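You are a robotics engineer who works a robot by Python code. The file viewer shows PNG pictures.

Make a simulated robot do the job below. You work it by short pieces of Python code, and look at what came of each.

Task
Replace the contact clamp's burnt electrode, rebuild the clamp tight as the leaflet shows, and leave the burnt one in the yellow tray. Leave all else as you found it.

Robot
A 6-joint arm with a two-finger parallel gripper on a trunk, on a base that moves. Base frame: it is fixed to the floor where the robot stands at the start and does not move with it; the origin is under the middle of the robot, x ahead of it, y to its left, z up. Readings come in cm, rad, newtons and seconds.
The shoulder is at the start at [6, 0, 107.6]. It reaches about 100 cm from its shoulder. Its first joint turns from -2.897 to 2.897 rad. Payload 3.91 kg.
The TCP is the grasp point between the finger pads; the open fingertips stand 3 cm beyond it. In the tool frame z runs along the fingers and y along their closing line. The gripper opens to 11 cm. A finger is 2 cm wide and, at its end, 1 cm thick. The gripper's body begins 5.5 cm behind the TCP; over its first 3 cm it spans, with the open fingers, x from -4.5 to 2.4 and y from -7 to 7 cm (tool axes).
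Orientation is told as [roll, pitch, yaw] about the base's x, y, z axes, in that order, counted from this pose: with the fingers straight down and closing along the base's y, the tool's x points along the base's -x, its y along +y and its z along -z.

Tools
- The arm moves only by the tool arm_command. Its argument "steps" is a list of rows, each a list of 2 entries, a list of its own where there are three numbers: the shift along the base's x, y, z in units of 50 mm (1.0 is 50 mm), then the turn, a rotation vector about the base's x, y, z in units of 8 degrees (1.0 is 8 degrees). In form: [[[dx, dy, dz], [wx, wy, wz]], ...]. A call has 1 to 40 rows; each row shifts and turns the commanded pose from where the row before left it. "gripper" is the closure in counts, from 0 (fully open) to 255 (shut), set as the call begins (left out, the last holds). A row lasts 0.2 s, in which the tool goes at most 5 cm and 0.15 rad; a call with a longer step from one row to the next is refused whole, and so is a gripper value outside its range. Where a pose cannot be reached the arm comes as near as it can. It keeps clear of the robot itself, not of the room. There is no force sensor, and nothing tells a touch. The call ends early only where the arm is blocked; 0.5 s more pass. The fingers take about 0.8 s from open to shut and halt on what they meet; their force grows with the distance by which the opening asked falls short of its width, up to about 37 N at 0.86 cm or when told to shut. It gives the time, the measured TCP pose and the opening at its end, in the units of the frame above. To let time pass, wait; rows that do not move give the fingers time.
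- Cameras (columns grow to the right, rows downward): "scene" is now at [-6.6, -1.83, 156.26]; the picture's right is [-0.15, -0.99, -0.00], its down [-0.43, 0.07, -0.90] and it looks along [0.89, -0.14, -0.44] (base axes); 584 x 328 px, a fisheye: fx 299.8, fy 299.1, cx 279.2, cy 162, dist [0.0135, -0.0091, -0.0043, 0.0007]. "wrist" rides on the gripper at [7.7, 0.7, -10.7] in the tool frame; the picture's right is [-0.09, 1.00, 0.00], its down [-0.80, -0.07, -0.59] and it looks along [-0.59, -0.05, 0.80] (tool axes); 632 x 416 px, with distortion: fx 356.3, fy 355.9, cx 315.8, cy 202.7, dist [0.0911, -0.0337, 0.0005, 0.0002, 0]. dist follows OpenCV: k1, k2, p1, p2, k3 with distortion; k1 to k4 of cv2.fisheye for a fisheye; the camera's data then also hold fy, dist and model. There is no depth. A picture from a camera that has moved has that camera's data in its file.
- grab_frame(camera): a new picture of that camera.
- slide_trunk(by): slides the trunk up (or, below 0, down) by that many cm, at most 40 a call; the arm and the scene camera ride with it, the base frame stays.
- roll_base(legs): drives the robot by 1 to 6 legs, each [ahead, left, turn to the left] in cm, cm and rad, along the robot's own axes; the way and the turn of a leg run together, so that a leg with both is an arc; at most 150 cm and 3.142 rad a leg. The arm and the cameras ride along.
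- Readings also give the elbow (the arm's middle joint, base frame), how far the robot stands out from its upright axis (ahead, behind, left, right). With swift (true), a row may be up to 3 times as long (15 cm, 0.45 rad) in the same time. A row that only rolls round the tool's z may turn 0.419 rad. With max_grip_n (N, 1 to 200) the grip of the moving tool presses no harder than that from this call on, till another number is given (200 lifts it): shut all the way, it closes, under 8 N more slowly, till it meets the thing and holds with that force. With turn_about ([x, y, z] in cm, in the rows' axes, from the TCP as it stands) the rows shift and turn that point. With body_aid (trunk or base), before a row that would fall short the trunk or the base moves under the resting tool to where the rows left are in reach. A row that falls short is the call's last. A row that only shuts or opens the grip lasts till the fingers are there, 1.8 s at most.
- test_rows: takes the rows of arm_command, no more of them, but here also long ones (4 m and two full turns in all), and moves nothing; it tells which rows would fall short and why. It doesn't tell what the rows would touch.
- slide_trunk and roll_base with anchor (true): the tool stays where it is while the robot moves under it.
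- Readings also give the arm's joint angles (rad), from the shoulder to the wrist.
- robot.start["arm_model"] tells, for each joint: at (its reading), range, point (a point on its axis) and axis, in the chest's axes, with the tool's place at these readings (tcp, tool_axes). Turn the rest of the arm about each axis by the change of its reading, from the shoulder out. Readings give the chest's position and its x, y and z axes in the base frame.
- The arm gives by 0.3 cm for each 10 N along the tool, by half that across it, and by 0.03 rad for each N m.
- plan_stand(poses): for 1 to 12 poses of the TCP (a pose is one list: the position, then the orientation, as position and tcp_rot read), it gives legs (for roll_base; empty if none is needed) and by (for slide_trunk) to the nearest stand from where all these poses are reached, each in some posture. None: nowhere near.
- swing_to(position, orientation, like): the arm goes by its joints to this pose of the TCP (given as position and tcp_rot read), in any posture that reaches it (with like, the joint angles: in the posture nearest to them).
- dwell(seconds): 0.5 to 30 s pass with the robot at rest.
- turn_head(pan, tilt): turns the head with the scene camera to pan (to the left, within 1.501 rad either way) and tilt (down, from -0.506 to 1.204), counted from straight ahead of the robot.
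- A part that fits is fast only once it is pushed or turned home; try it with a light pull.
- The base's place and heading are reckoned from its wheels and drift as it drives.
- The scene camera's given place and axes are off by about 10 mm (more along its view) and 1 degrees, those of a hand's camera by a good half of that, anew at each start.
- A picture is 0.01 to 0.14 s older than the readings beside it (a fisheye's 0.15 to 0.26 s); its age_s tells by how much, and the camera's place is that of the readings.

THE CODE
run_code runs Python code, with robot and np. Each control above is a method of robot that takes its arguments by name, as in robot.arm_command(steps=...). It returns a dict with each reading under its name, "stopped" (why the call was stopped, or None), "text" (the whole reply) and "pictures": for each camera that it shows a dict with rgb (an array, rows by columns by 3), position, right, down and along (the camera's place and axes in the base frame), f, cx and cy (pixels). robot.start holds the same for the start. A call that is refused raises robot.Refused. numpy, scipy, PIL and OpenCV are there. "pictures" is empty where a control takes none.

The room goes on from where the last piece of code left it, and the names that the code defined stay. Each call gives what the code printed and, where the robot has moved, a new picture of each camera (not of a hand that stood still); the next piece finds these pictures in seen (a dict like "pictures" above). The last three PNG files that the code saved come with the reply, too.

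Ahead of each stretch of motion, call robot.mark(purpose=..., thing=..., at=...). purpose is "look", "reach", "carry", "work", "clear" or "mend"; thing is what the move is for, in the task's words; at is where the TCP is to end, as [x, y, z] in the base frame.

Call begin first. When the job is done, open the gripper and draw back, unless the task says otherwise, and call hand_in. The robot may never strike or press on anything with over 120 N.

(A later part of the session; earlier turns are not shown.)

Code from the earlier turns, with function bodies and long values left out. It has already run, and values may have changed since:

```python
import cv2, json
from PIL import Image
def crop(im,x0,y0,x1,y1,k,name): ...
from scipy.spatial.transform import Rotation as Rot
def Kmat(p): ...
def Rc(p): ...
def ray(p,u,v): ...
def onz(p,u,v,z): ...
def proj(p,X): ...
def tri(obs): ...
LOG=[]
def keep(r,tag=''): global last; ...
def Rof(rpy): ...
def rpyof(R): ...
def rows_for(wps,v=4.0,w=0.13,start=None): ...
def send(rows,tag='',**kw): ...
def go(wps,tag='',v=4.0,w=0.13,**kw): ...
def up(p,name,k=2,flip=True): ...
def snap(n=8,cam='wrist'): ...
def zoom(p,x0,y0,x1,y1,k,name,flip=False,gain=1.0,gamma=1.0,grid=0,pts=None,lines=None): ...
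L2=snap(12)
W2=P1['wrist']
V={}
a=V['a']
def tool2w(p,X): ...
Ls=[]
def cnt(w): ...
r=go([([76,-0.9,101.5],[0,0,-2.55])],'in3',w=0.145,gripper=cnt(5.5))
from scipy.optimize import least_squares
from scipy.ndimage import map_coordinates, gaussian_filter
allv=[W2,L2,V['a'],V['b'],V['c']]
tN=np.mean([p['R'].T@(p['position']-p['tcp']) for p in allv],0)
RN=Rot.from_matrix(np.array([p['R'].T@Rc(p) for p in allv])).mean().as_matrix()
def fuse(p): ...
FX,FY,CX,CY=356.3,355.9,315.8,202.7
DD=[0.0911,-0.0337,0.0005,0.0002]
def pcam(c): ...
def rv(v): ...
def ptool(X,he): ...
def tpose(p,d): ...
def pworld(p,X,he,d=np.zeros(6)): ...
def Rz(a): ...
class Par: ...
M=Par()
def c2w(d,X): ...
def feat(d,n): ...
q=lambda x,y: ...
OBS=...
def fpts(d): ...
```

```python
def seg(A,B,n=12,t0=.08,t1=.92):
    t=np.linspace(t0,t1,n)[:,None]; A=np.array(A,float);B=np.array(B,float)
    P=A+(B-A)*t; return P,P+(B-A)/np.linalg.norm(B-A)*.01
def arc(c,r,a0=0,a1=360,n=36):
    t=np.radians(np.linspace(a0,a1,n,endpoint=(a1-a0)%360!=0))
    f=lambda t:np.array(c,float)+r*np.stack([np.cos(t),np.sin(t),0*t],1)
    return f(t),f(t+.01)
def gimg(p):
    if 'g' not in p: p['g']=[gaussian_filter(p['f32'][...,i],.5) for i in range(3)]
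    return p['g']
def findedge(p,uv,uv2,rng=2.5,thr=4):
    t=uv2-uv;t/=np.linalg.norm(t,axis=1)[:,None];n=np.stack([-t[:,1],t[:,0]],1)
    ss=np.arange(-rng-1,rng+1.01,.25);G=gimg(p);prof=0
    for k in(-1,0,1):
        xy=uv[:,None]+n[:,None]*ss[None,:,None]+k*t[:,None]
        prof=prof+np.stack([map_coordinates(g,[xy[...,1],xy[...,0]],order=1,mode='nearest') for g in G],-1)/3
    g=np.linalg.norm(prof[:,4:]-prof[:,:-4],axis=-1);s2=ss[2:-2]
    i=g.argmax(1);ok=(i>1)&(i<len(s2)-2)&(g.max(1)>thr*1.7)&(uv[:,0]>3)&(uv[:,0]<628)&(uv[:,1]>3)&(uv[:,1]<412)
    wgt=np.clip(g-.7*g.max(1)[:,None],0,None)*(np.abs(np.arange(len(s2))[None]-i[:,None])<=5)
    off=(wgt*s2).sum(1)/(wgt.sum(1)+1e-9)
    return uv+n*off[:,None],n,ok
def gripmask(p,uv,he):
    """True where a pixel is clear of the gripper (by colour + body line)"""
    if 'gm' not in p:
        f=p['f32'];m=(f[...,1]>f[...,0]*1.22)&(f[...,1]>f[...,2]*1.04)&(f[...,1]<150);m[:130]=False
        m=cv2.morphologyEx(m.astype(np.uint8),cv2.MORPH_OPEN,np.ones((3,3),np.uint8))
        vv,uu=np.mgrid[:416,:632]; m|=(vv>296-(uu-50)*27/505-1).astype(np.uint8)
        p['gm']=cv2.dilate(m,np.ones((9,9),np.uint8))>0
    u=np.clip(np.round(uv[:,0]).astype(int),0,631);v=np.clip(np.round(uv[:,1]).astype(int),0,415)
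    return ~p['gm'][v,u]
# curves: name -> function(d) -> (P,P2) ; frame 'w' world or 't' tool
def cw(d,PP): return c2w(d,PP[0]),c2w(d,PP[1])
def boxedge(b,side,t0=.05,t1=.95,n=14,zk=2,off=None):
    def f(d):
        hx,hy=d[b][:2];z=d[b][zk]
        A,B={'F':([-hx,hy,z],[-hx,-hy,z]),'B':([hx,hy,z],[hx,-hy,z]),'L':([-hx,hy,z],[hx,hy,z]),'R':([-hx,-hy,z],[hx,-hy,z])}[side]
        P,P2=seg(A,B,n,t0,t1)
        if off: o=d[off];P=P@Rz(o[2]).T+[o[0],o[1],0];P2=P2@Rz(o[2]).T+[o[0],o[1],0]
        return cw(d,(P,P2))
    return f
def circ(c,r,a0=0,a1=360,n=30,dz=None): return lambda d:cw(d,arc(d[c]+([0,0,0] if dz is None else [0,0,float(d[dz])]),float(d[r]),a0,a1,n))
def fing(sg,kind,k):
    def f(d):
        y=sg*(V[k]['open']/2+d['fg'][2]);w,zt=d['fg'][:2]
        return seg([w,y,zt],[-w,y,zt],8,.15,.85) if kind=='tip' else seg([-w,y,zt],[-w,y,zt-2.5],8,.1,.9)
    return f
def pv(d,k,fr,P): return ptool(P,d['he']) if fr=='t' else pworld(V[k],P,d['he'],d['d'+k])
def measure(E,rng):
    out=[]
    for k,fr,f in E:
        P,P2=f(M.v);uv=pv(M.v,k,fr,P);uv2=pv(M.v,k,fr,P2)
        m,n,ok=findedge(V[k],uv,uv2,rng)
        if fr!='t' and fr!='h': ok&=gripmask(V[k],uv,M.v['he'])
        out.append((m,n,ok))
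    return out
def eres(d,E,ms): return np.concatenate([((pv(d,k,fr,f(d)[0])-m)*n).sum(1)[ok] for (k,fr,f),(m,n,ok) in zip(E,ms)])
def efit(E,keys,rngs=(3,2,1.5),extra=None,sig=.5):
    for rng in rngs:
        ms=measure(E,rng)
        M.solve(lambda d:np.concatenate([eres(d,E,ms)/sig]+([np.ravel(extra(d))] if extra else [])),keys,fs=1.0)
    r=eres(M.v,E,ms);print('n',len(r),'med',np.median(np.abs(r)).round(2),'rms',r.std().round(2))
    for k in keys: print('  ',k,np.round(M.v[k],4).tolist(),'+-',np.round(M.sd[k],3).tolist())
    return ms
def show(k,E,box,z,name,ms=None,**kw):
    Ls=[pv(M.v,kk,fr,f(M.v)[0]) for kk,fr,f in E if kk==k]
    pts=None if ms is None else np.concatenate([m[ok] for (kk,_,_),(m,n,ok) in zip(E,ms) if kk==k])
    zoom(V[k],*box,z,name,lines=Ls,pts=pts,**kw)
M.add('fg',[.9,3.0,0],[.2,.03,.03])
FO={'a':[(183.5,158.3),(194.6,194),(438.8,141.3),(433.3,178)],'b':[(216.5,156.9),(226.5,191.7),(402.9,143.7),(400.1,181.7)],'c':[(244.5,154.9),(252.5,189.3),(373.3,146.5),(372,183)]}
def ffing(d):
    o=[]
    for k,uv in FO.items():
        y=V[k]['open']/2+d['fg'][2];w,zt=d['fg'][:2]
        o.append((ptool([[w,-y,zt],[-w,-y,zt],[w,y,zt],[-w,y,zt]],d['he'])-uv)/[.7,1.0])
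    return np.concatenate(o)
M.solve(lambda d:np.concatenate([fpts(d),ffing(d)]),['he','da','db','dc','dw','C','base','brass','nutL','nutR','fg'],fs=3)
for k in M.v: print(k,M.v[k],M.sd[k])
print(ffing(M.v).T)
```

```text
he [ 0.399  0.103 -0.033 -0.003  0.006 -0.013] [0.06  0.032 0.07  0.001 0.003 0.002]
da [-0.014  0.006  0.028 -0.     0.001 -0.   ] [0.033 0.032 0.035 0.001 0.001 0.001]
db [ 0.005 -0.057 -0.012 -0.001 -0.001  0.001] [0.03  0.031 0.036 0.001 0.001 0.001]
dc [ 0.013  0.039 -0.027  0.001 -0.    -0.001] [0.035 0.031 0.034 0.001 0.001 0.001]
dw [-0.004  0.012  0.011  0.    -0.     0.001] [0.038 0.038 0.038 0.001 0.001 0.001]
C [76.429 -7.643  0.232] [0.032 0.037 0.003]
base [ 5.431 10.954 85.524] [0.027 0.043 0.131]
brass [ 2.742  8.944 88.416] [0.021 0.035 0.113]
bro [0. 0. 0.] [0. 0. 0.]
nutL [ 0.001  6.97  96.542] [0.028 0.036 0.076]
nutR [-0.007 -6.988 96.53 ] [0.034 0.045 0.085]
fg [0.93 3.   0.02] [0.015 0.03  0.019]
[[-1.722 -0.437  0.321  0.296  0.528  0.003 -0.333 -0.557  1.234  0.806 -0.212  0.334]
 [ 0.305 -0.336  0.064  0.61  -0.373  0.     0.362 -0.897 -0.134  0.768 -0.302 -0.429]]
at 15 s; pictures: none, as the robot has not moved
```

```python
M.add('rn',1.65);M.add('rh',.55);M.add('bridge',[2,8.9,93.2]);M.add('brdo',[0,0,0],[.2,.2,.02])
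E=[]
for k,sides in dict(a='FLR',b='FBR',c='BLR',w='FRL').items():
    for s_ in sides: E.append((k,'w',boxedge('base',s_,*( (0.02,0.3) if (k,s_) in(('a','R'),('w','L')) else (0.7,.98) if (k,s_)==('c','R') else (0.02,0.2) if (k,s_)==('b','R') else (.05,.95)))))
for k in 'abcw':
    for n_ in('nutL','nutR'):
        if (k,n_) in(('b','nutR'),('w','nutL')):continue
        E.append((k,'w',circ(n_,'rn')));E.append((k,'w',circ(n_,'rh',n=16)))
for k in 'abc':
    for sg in(1,-1):
        for kind in('tip','far'): E.append((k,'t',fing(sg,kind,k)))
keys=['he','da','db','dc','dw','C','base','nutL','nutR','rn','rh','fg']
ms=efit(E,keys)
show('a',E,(80,10,400,210),5,'a.png',ms);show('c',E,(230,0,600,260),4,'b.png',ms);show('b',E,(200,0,430,260),5,'c.png',ms)
```

```text
n 493 med 0.17 rms 0.44
   he [0.5467, 0.1217, -0.1341, -0.0021, 0.0005, -0.0125] +- [0.057, 0.021, 0.046, 0.001, 0.002, 0.001]
   da [-0.0336, 0.0183, 0.0144, 0.0007, 0.0004, -0.0004] +- [0.031, 0.03, 0.028, 0.001, 0.001, 0.001]
   db [0.0305, -0.0447, 0.021, -0.0004, -0.0004, 0.0014] +- [0.027, 0.029, 0.036, 0.001, 0.001, 0.001]
   dc [0.0157, 0.009, -0.0276, 0.0001, 0.0001, -0.0006] +- [0.035, 0.025, 0.029, 0.001, 0.001, 0.001]
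   dw [-0.0126, 0.0174, -0.0077, -0.0001, 0.0004, 0.0005] +- [0.037, 0.038, 0.036, 0.001, 0.001, 0.001]
   C [76.4364, -7.6438, 0.2304] +- [0.029, 0.03, 0.002]
   base [5.466, 10.9816, 85.7394] +- [0.017, 0.027, 0.095]
   nutL [0.0211, 6.9895, 96.73] +- [0.014, 0.021, 0.073]
   nutR [-0.0025, -6.9708, 96.717] +- [0.014, 0.027, 0.073]
   rn 1.6097 +- 0.006
   rh 0.39 +- 0.005
   fg [0.9808, 3.0002, 0.0631] +- [0.05, 0.03, 0.01]
at 15 s; pictures: a.png, b.png, c.png
```

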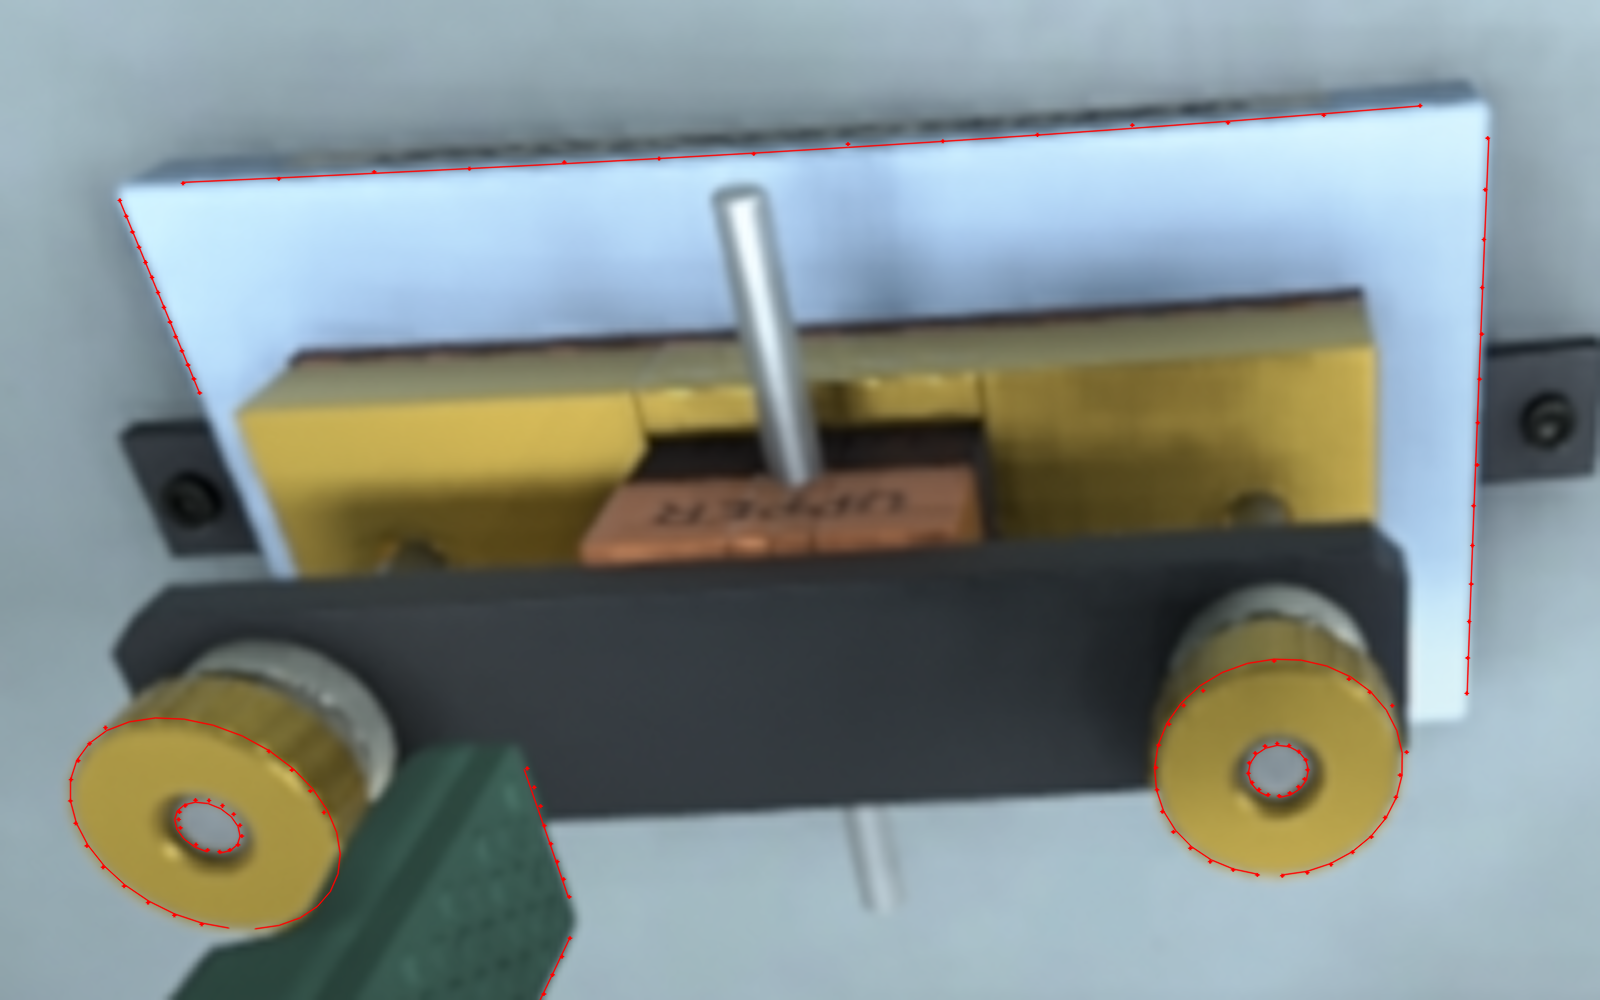

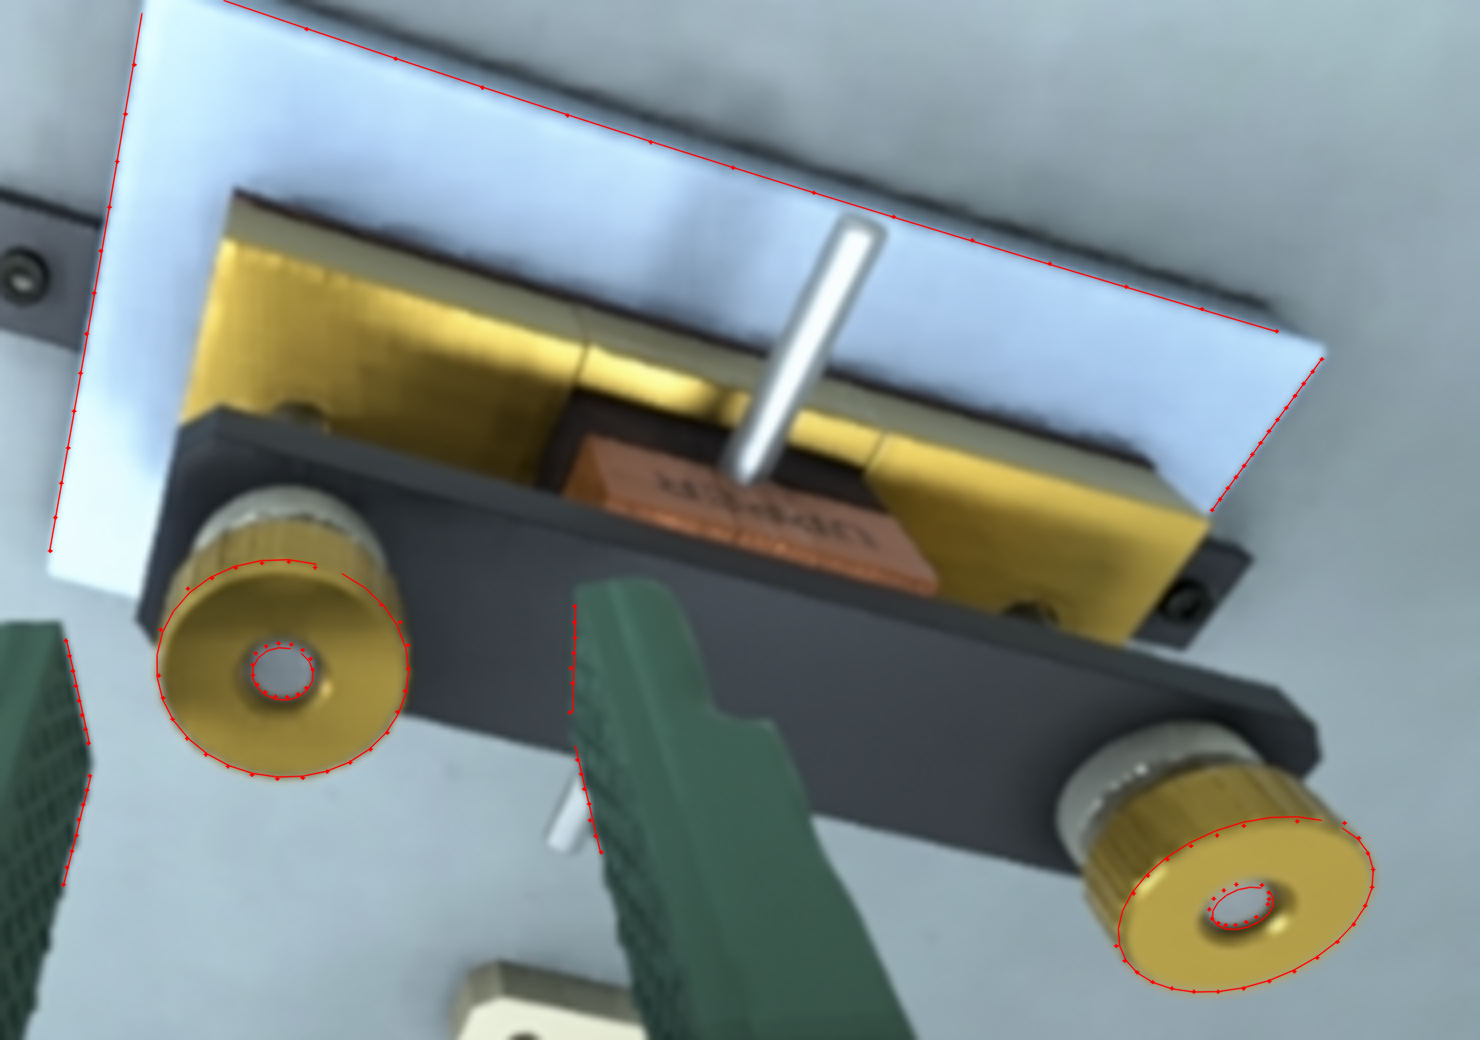

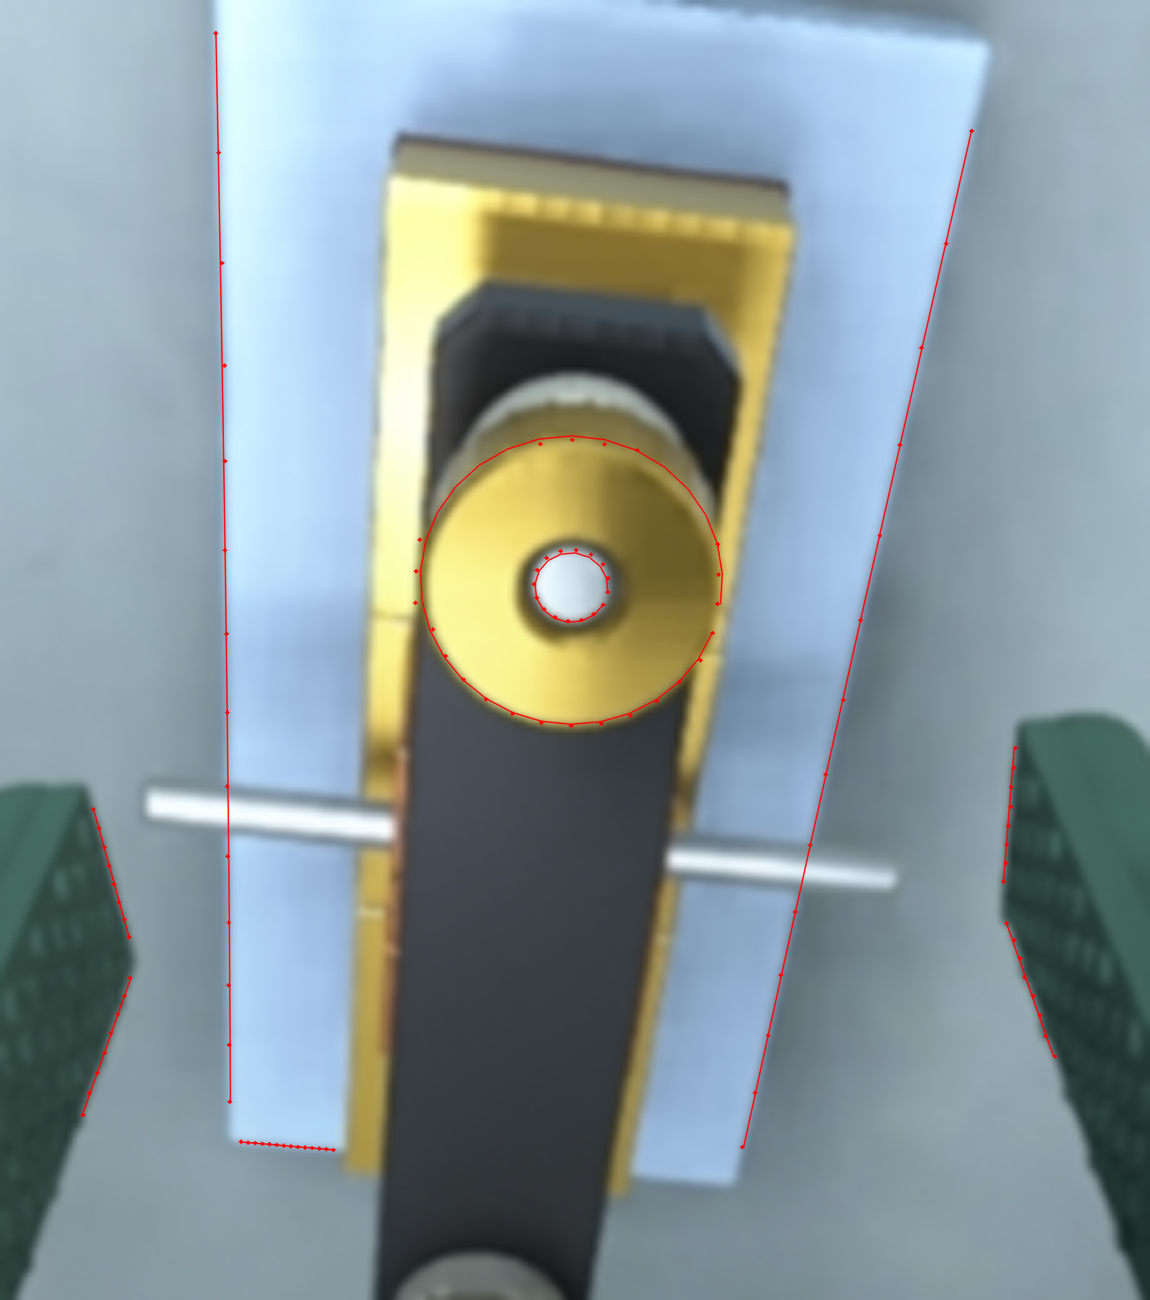

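```python
def cam_w(d,k):
    t,R=tpose(V[k],d['d'+k]); return t+R@(tN+d['he'][:3])
def w2c(d,X): 
    C=d['C']; return (np.atleast_2d(X)-[C[0],C[1],0])@Rz(C[2])
def farc(k,cf,rf,near=True,half=60,n=14):
    c=cf(M.v);cc=w2c(M.v,cam_w(M.v,k))[0]-c;a0=np.degrees(np.arctan2(cc[1],cc[0]))+(0 if near else 180)
    return lambda d:cw(d,arc(cf(d),float(rf(d)),a0-half,a0+half,n))
def rayc(k,u,v):
    d=M.v;t,R=tpose(V[k],d['d'+k]);n=cv2.undistortPointsIter(np.array([[[u,v]]],float),np.array([[FX,0,CX],[0,FY,CY],[0,0,1]]),np.array(DD+[0]),None,None,(3,50,1e-9))[0,0]
    D=R@rv(d['he'][3:6])@RN@[n[0],n[1],1];return w2c(d,cam_w(d,k))[0],D@Rz(d['C'][2])/np.linalg.norm(D)
def hit(k,u,v,ax,val):
    o,D=rayc(k,u,v);return o+D*(val-o[ax])/D[ax]
def tric(obs):
    A=np.zeros((3,3));b=np.zeros(3)
    for k,u,v in obs:
        o,D=rayc(k,u,v);Mx=np.eye(3)-np.outer(D,D);A+=Mx;b+=Mx@o
    X=np.linalg.solve(A,b);return X,[np.round(pv(M.v,k,'w',c2w(M.v,X))[0]-[u,v],1).tolist() for k,u,v in obs]
M.add('zs',96.5);M.add('sy',7.0,0.02)
Eb=[e for e in E[:12]]
Ef=[e for e in E if e[1]=='t']
En=[]
for k in 'abcw':
    for n_,sg in(('nutL',1),('nutR',-1)):
        if (k,n_) in(('b','nutR'),('w','nutL')):continue
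        En.append((k,'w',farc(k,lambda d,n_=n_:d[n_],lambda d:d['rn'],False,100,24)))
        En.append((k,'w',farc(k,lambda d,sg=sg:np.array([0,sg*d['sy'],d['zs']]),lambda d:d['rh'],True,179,16)))
M.v['brass'][2]=88.6
Ebr=[('a','w',boxedge('brass','F')),('a','w',boxedge('brass','L',.05,.4)),('a','w',boxedge('brass','R',.05,.4)),('c','w',boxedge('brass','B')),('c','w',boxedge('brass','R',.5,.95)),('c','w',boxedge('brass','L',.6,.95)),('b','w',boxedge('brass','L')),('w','w',boxedge('brass','F',.6,.98))]
E=Eb+En+Ef
keys=['he','da','db','dc','dw','C','base','nutL','nutR','rn','rh','fg','zs','sy']
ms=efit(E,keys,extra=lambda d:ffing(d)*.5)
efit(Ebr,['brass'])
A5=lambda x,y:(80+x/5-.4,10+y/5-.4);C4=lambda x,y:(230+x/4-.375,y/4-.375);B5=lambda x,y:(200+x/5-.4,y/5-.4);W6=lambda x,y:(300+x/6-.42,100+y/6-.42)
print('rod front top',tric([('a',*A5(739,190)),('b',*B5(146,803)),('w',*W6(773,295))]))
print('rod back',tric([('c',*C4(862,220)),('b',*B5(897,879)),('a',*A5(882,910))]))
print('bridge far edge',hit('a',*A5(900,803),0,2.0),hit('c',*C4(900,835),0,-2.0), tric([('a',*A5(1375,524)),('b',*B5(434,322))]))
print('bridge',hit('w',*W6(600,600),0,-2),hit('w',*W6(600,560),0,-2),hit('w',*W6(600,714),0,2))
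print('upper top corner FR',tric([('a',*A5(583,548)),('w',*W6(636,543))]),'bot',tric([('a',*A5(628,482)),('w',*W6(613,464))]))
print('lower FR',tric([('a',*A5(648,438)),('w',*W6(600,415))]))
print('base bottom',hit('w',*W6(195,185),0,-5.5))
```

```text
n 485 med 0.11 rms 0.27
   he [0.6088, 0.1196, -0.1295, -0.0022, -0.0013, -0.0127] +- [0.031, 0.02, 0.043, 0.001, 0.002, 0.001]
   da [-0.0418, 0.0207, -0.0048, 0.0002, -0.0008, 0.0] +- [0.029, 0.026, 0.027, 0.001, 0.001, 0.001]
   db [0.027, -0.0387, 0.0397, 0.0002, -0.0015, 0.0013] +- [0.026, 0.028, 0.035, 0.001, 0.001, 0.001]
   dc [0.0256, 0.0012, -0.0254, 0.0004, -0.0005, -0.0008] +- [0.031, 0.025, 0.028, 0.001, 0.001, 0.001]
   dw [-0.0108, 0.0168, -0.0095, -0.0006, 0.0004, 0.0004] +- [0.037, 0.036, 0.035, 0.001, 0.001, 0.001]
   C [76.4628, -7.6458, 0.2299] +- [0.026, 0.026, 0.002]
   base [5.4734, 10.9846, 85.747] +- [0.014, 0.02, 0.074]
   nutL [0.0019, 6.9878, 96.7497] +- [0.009, 0.013, 0.057]
   nutR [-0.0059, -7.0007, 96.7309] +- [0.011, 0.018, 0.058]
   rn 1.5907 +- 0.008
   rh 0.3959 +- 0.004
   fg [0.9493, 3.0003, 0.0666] +- [0.019, 0.03, 0.009]
   zs 96.6051 +- 0.054
   sy 6.9965 +- 0.012
n 106 med 0.17 rms 0.27
   brass [2.7557, 8.9978, 88.6139] +- [0.009, 0.005, 0.015]
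rod front top (array([-5.977, -0.021, 90.322]), [[-0.5, -0.2], [0.1, -0.3], [0.1, 0.1]])
rod back (array([ 5.992,  0.033, 90.497]), [[1.2, 0.4], [0.3, 0.0], [0.7, -0.4]])
bridge far edge [ 2.     1.327 93.582] [-2.    -3.951 93.607] (array([-1.807,  8.547, 93.198]), [[-0.1, 0.1], [-0.1, -0.2]])
bridge [-2.    -3.639 94.361] [-2.    -3.438 93.234] [ 2.    -3.147 93.684]
upper top corner FR (array([-1.952, -2.641, 92.749]), [[-0.0, 0.0], [0.0, -0.0]]) bot (array([-1.929, -2.627, 90.261]), [[-0.1, 0.2], [0.1, -0.1]])
lower FR (array([-2.064, -2.638, 88.794]), [[-0.2, 0.4], [0.2, -0.2]])
base bottom [ -5.5   -10.909  84.316]
at 15 s; pictures: none, as the robot has not moved
```

```python
M.add('zh',95.4);M.add('zb',93.8);M.add('rb',1.45);M.v['bridge']=np.array([1.8,9,93.8]);M.add('zbt',94.6)
E2=[]
for k in 'abcw':
    for n_,sg in(('nutL',1),('nutR',-1)):
        if (k,n_) in(('b','nutR'),('w','nutL')):continue
        E2.append((k,'w',farc(k,lambda d,sg=sg:np.array([0,sg*7,d['zh']]),lambda d:1.6,True,50,10)))
        E2.append((k,'w',farc(k,lambda d,sg=sg:np.array([0,sg*7,d['zb']]),lambda d:d['rb'],True,60,14)))
E2+=[('a','w',boxedge('bridge','B',.3,.65,off='brdo')),('c','w',boxedge('bridge','F',.2,.8,off='brdo')),('w','w',boxedge('bridge','B',.5,.8,off='brdo')),('b','w',boxedge('bridge','B',.3,.8,off='brdo'))]
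ms=efit(E2,['zh','zb','rb','bridge'],rngs=(2.5,2,1.5))
show('c',E2,(480,160,590,260),10,'a.png',ms);show('w',E2,(345,180,405,245),14,'b.png',ms)
zoom(V['c'],480,160,590,260,10,'c.png',gamma=.8)
```

```text
n 160 med 0.19 rms 0.49
   zh 95.2529 +- 0.023
   zb 94.0622 +- 0.022
   rb 1.4045 +- 0.01
   bridge [1.7943, 11.9866, 93.957] +- [0.014, 12239.319, 0.027]
at 15 s; pictures: a.png, b.png, c.png
```

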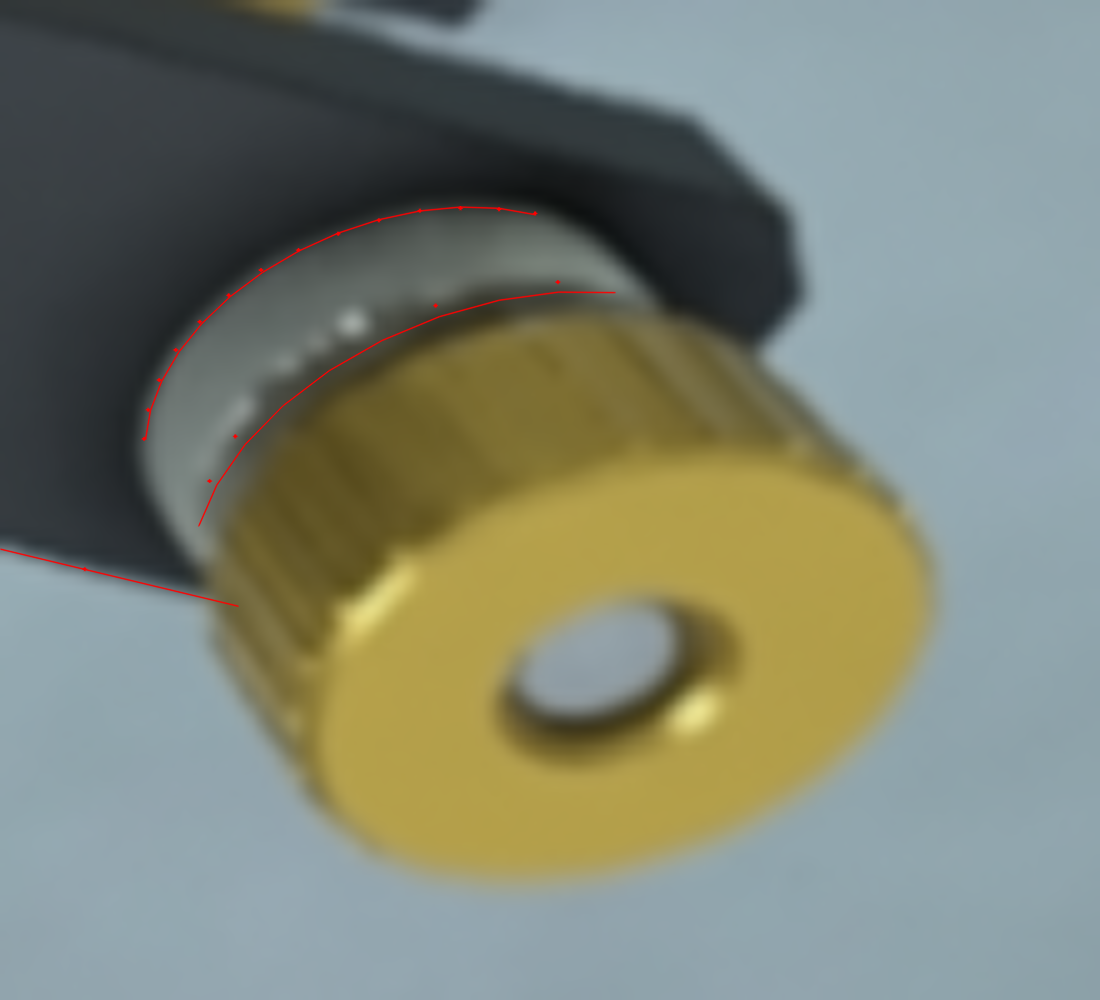

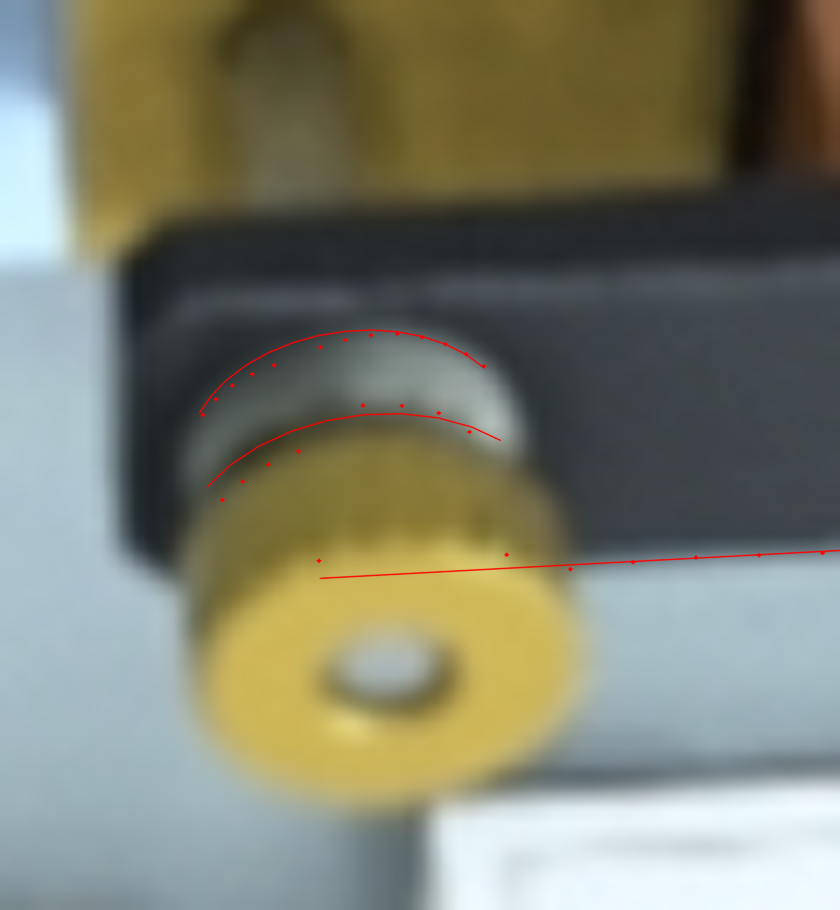

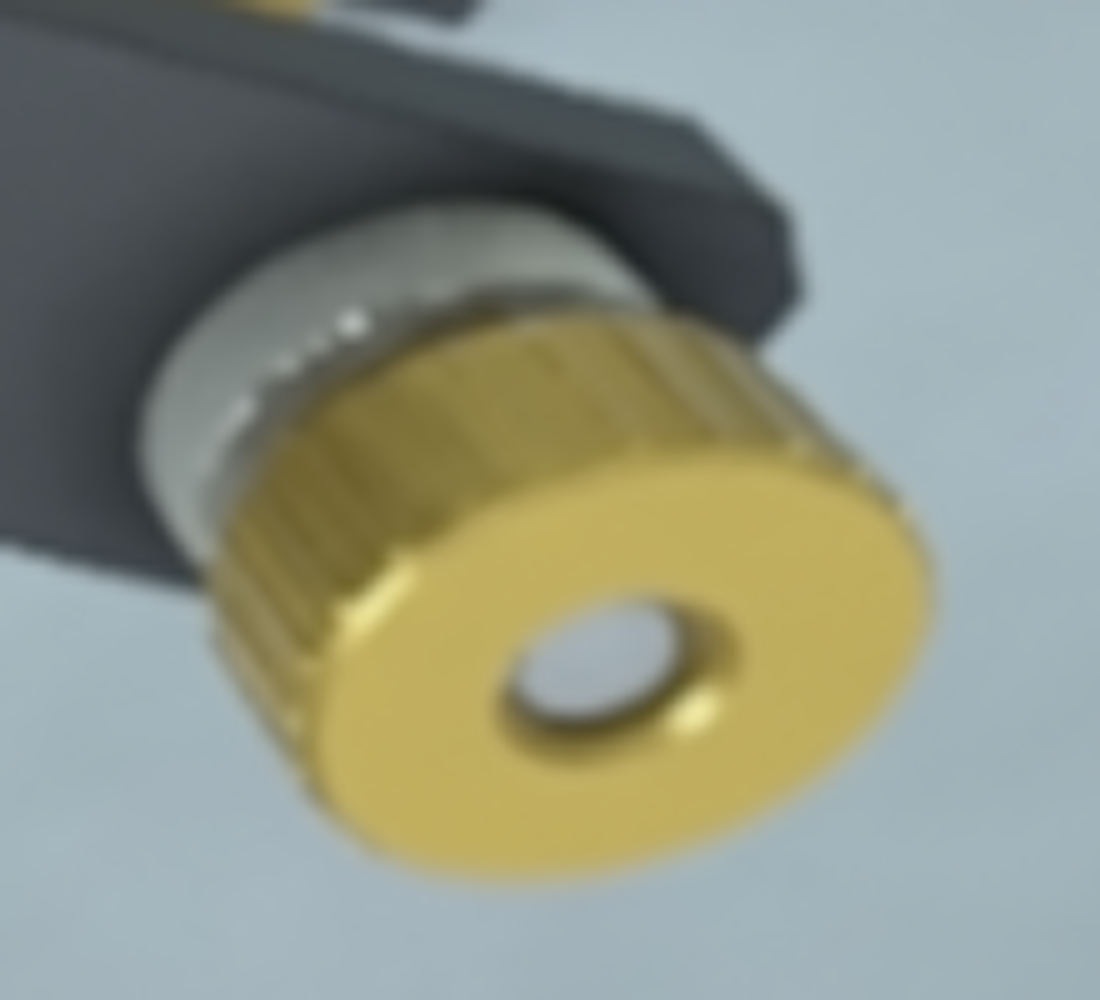

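```python
M.v['bridge'][1]=9.0
for k in 'abc':
    t,R=tpose(V[k],M.v['d'+k]);print(k,t-V[k]['cmd'][0],Rot.from_matrix(R@V[k]['cmd'][1].T).as_rotvec())
def CW(x,y,z): return c2w(M.v,[x,y,z])[0]
OFF=np.array([-0.03,0.1,0.0])
NL=CW(0,7,0);NR=CW(0,-7,0);print(NL,NR)
def view(k,n=6):
    p=snap(n);fuse(p);V[k]=p;M.add('d'+k,np.zeros(6),[.05,.05,.05,.002,.002,.002]);return p
tg=CW(0,7,98.1)
robot.mark(purpose="reach",thing="left thumb nut",at=list(tg))
r=go([(tg-OFF+[0,0,2.2],[0,0,-2.5],1.0),(tg-OFF,[0,0,-2.5],1.0)],'nutL in',gripper=cnt(4.6))
p=view('d'); print(w2c(M.v,p['pf']))
Ed=[('d','w',circ('nutL','rn')),('d','w',circ('nutR','rn'))]+[('d','w',boxedge('base',s_)) for s_ in 'BLR']
show('d',Ed,(180,0,632,300),3,'a.png')
```

```text
a [-0.208  0.141 -0.047] [-0.001  0.    -0.001]
b [ 0.003  0.114 -0.077] [-0.006  0.004 -0.004]
c [0.058 0.085 0.065] [ 0.    -0.002 -0.005]
[74.868 -0.83   0.   ] [ 78.058 -14.462   0.   ]
nutL in t 17.0 pos [75.04, -0.82, 98.26] rot [0.0, -0.002, -2.499] open 4.6 stop None q [-0.22, 0.684, 0.0, 1.518, 0.0, 0.939, 2.943]
   err [0.142 0.11  0.16 ] [-0.001, 0.002, 0.001]
[[ 0.205  6.977 98.236]]
at 17 s; pictures: scene, wrist, a.png
```

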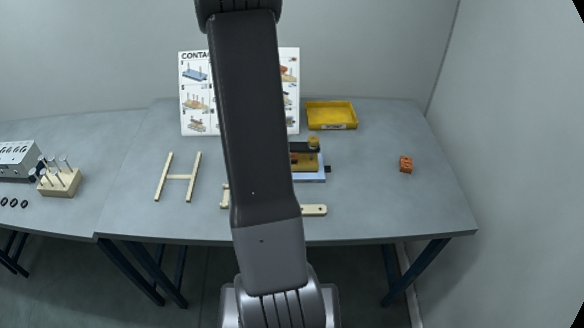

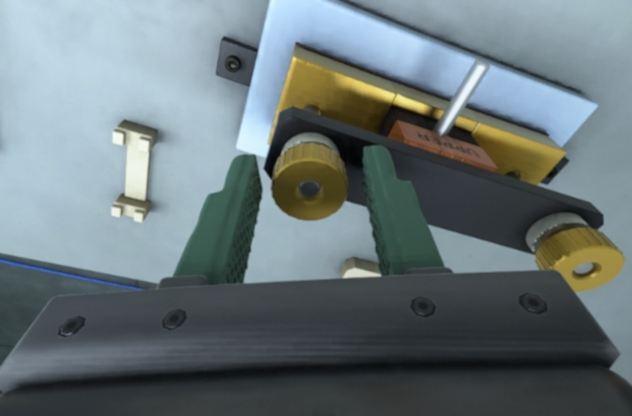

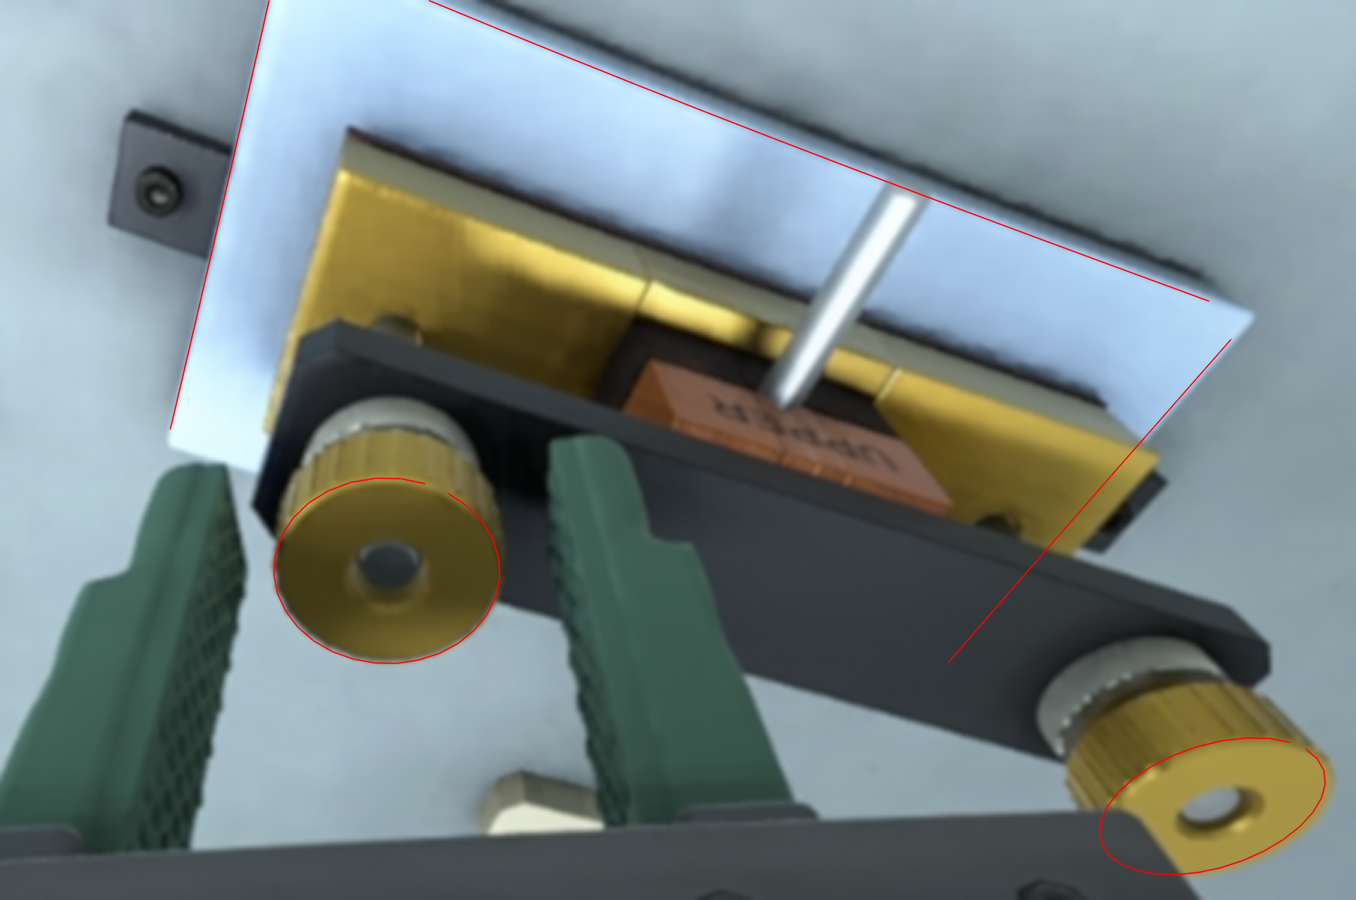

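```python
BOX={'brass':([-2.75,-9,85.7],[2.75,9,88.6]),'lower':([-2,-2.7,88],[2,2.7,90.25]),'upper':([-2,-2.7,90.2],[2,2.7,92.75]),'bridge':([-1.8,-9,92.75],[1.8,9,93.95]),
 'nutL':([-1.6,5.4,94],[1.6,8.6,96.75]),'nutR':([-1.6,-8.6,94],[1.6,-5.4,96.75]),'rod':([-6,-.4,89.9],[6,.4,90.7]),'studL':([-.5,6.5,88.6],[.5,7.5,96.5]),'studR':([-.5,-7.5,88.6],[.5,-6.5,96.5])}
PRES=set(BOX)
def visible(k,Pw,own=(),m=.15):
    o=w2c(M.v,cam_w(M.v,k))[0];P=w2c(M.v,Pw);D=o-P;vis=np.ones(len(P),bool)
    for b in V[k].setdefault('pres',set(PRES)):
        if b in own:continue
        lo,hi=np.array(BOX[b][0])-[m,m,0],np.array(BOX[b][1])+[m,m,0]
        with np.errstate(divide='ignore',invalid='ignore'): t1=(lo-P)/D;t2=(hi-P)/D
        tn=np.minimum(t1,t2).max(1);tf=np.maximum(t1,t2).min(1)
        vis&=~((tn<tf)&(tf>0.003)&(tn<1))
    uv=pv(M.v,k,'w',Pw);vis&=(uv[:,0]>4)&(uv[:,0]<627)&(uv[:,1]>4)&(uv[:,1]<300)
    t,R=tpose(V[k],M.v['d'+k]);c=((Pw-t)@R-tN)@RN;vis&=(c[:,2]>3)&(np.abs(c[:,0]/c[:,2])<1.1)&(np.abs(c[:,1]/c[:,2])<.8)
    return vis
def vised(k,f,own=()):
    v=visible(k,f(M.v)[0],own)
    if v.sum()<2:return []
    return [(k,'w',lambda d:tuple(a[v] for a in f(d)))]
def clampE(k):
    V[k].setdefault('pres',set(PRES));E=[]
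    for s_ in 'FBLR':
        n=24 if s_ in 'FB' else 14
        E+=vised(k,boxedge('base',s_,.03,.97,n));E+=vised(k,boxedge('brass',s_,.04,.96,n),('brass',))
    for n_,sg in(('nutL',1),('nutR',-1)):
        if n_ in V[k]['pres']: E+=vised(k,farc(k,lambda d,n_=n_:d[n_],lambda d:d['rn'],False,100,24),(n_,'studL','studR'))
        E+=vised(k,farc(k,lambda d,sg=sg:np.array([0,sg*7,d['zs']]),lambda d:d['rh'],True,179,16),(n_,'studL','studR'))
    return E
def where(k):
    t,R=tpose(V[k],M.v['d'+k]);Rl=Rz(M.v['C'][2]).T@R
    tip=w2c(M.v,t+R@[0,0,3])[0]
    print(k,'TCP in clamp',w2c(M.v,t)[0],'tip',tip,'rpy',np.round(rpyof(Rl),4).tolist(),'true-cmd',t-V[k]['cmd'][0] if 'cmd' in V[k] else '')
    return t,R
def locate(k,rngs=(3,2,1.5),more=[]):
    E=clampE(k)+more;ms=efit(E,['d'+k],rngs);where(k);return E,ms
CAL=list('abcwd')
def recal(extraE=[]):
    E=sum([clampE(k) for k in CAL],[])+Ef+extraE
    efit(E,['he']+['d'+k for k in CAL]+['C','base','brass','nutL','nutR','rn','rh','fg','zs'],rngs=(2,1.5),extra=lambda d:ffing(d)*.5)
locate('d');recal();where('d');print(CW(0,7,0),CW(0,-7,0))
```

```text
n 113 med 0.18 rms 0.31
   dd [-0.0858, -0.0298, -0.0646, 0.0018, 0.0009, -0.0004] +- [0.011, 0.007, 0.012, 0.001, 0.001, 0.001]
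d TCP in clamp [ 0.114  6.967 98.172] tip [ 0.108  6.968 95.172] rpy [-0.0012, -0.0018, -2.7297] true-cmd [0.089 0.094 0.072]
n 765 med 0.15 rms 0.3
   he [0.6122, 0.1267, -0.1228, -0.0018, -0.0018, -0.0124] +- [0.026, 0.019, 0.042, 0.001, 0.001, 0.001]
   da [-0.0397, 0.0231, 0.0083, 0.0004, -0.0009, 0.0001] +- [0.028, 0.024, 0.024, 0.001, 0.001, 0.001]
   db [0.0395, -0.0373, 0.0299, -0.0001, -0.0015, 0.002] +- [0.024, 0.025, 0.027, 0.001, 0.001, 0.001]
   dc [0.0542, 0.0116, -0.0104, 0.0005, -0.001, -0.0011] +- [0.027, 0.022, 0.023, 0.001, 0.001, 0.001]
   dw [-0.0175, 0.0126, 0.0048, -0.0001, 0.0007, 0.0003] +- [0.036, 0.033, 0.035, 0.001, 0.001, 0.001]
   dd [-0.057, -0.0158, -0.051, 0.0011, 0.001, -0.0005] +- [0.027, 0.022, 0.025, 0.001, 0.001, 0.001]
   C [76.4772, -7.6465, 0.2297] +- [0.023, 0.023, 0.002]
   base [5.475, 10.9916, 85.7545] +- [0.01, 0.014, 0.064]
   brass [2.7657, 8.9993, 88.6465] +- [0.007, 0.01, 0.059]
   nutL [0.006, 6.993, 96.7415] +- [0.008, 0.007, 0.05]
   nutR [0.0004, -7.0022, 96.7307] +- [0.01, 0.015, 0.052]
   rn 1.5945 +- 0.006
   rh 0.3921 +- 0.004
   fg [0.9506, 2.9998, 0.0659] +- [0.018, 0.03, 0.008]
   zs 96.6097 +- 0.049
d TCP in clamp [ 0.13   6.978 98.185] tip [ 0.123  6.977 95.185] rpy [-0.0006, -0.0023, -2.7296] true-cmd [0.117 0.108 0.085]
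[74.883 -0.83   0.   ] [ 78.071 -14.463   0.   ]
at 17 s; pictures: none, as the robot has not moved
```

```python
Z0=[[0,0,0],[0,0,0]]
def shift(dx,dy=0,dz=0): return [[dx/5,dy/5,dz/5],[0,0,0]]
def spin(ang,dz=0,step=0.35):
    n=int(np.ceil(abs(ang)/step-1e-9));return [[[0,0,dz/n/5],[0,0,ang/n/np.radians(8)]] for i in range(n)]
robot.mark(purpose="work",thing="left thumb nut",at=list(CW(0,7,98.2)))
r=send([shift(-.11,-.01,-.05),Z0,Z0,Z0,Z0],'grip nutL',gripper=255)
view('e');locate('e')
try:
    r=send(spin(2.8,0.08),'turn')
except robot.Refused as ex:
    print('refused',ex); r=send(spin(2.8),'turn')
view('f')
```

```text
grip nutL t 18.0 pos [74.92, -0.81, 98.2] rot [0.001, -0.004, -2.499] open 3.07 stop None q [-0.222, 0.686, 0.0, 1.52, 0.0, 0.937, 2.944]
   err [0.132 0.13  0.15 ] [-0.003, 0.003, 0.001]
n 105 med 0.16 rms 0.28
   de [0.0057, 0.019, -0.0769, 0.0008, 0.0007, -0.0003] +- [0.011, 0.008, 0.012, 0.001, 0.001, 0.001]
e TCP in clamp [ 0.016  6.996 98.101] tip [ 0.005  6.993 95.101] rpy [-0.0006, -0.0038, -2.7296] true-cmd [0.112 0.11  0.051]
turn t 20.1 pos [74.83, -0.79, 98.0] rot [-0.003, 0.0, 0.301] open 3.04 stop None q [-0.223, 0.682, 0.0, 1.527, -0.003, 0.93, 0.148]
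   err [ 0.042  0.15  -0.13 ] [-0.003, -0.001, 0.001]
at 20 s; pictures: scene, wrist
```

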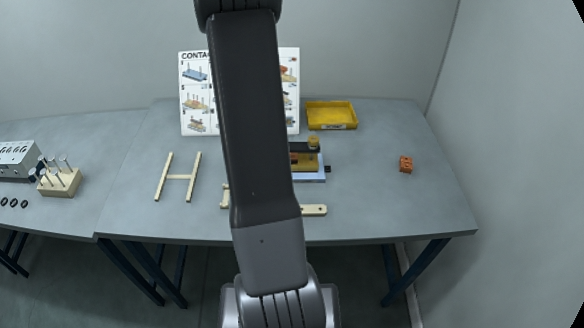

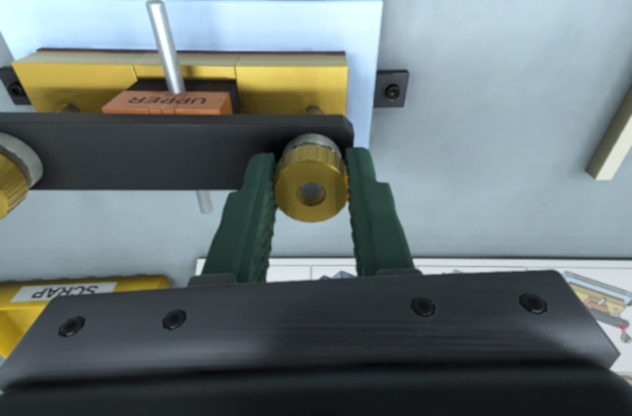

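```python
def nutfit(k,sg=1,z0=96.8,rngs=(4,2,1.5)):
    M.add('nt',[0,sg*7,z0],[.1,.1,5])
    En=[(k,'h',farc(k,lambda d:d['nt'],lambda d:d['rn'],False,65,24)),(k,'h',farc(k,lambda d:d['nt'],lambda d:d['rn']-.03,True,60,14))]
    ms=efit(En,['nt'],rngs);return En,ms
PRES.discard('nutL');BOX['nutLx']=([-1.6,5.4,94],[1.6,8.6,97]);PRES.add('nutLx')
V['f']['pres']=set(PRES)
def clampE(k):
    V[k].setdefault('pres',set(PRES));E=[]
    for s_ in 'FBLR':
        n=24 if s_ in 'FB' else 14
        E+=vised(k,boxedge('base',s_,.03,.97,n));E+=vised(k,boxedge('brass',s_,.04,.96,n),('brass',))
    for n_,sg in(('nutL',1),('nutR',-1)):
        if n_ in V[k]['pres']: E+=vised(k,farc(k,lambda d,n_=n_:d[n_],lambda d:d['rn'],False,100,24),(n_,'studL','studR'))
        if n_+'x' not in V[k]['pres']: E+=vised(k,farc(k,lambda d,sg=sg:np.array([0,sg*7,d['zs']]),lambda d:d['rh'],n_ in V[k]['pres'],179 if n_ in V[k]['pres'] else 100,16),(n_,'studL','studR'))
    if 'bridge' in V[k]['pres']:
        for s_ in 'FB':
            o=w2c(M.v,cam_w(M.v,k))[0]
            if (s_=='B' and o[0]<1.8) or (s_=='F' and o[0]>-1.8): E+=vised(k,boxedge('bridge',s_,.1,.9,20,off='brdo'),('bridge',))
    return E
Ef_,ms=locate('f')
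nutfit('e');En,ms=nutfit('f')
zoom(V['e'],260,120,365,235,7,'a.png',gamma=.8);show('f',En,(260,120,365,235),7,'b.png',ms,gamma=.8)
A=np.array(Image.open('a.png'));B=np.array(Image.open('b.png'));Image.fromarray(np.hstack([A,B])).save('a.png')
```

```text
n 56 med 0.12 rms 0.24
   df [-0.0318, -0.0112, 0.0037, -0.0016, -0.0005, 0.0015] +- [0.018, 0.021, 0.02, 0.001, 0.002, 0.001]
f TCP in clamp [-0.116  7.02  98.093] tip [-0.111  7.008 95.093] rpy [-0.0042, -0.0012, 0.0729] true-cmd [-0.022  0.103 -0.037]
n 37 med 0.09 rms 0.11
   nt [-0.2793, 6.898, 96.3867] +- [0.023, 0.01, 0.033]
n 33 med 0.18 rms 0.29
   nt [-0.0626, 7.0189, 96.8486] +- [0.032, 0.009, 0.04]
at 20 s; pictures: b.png, a.png
```

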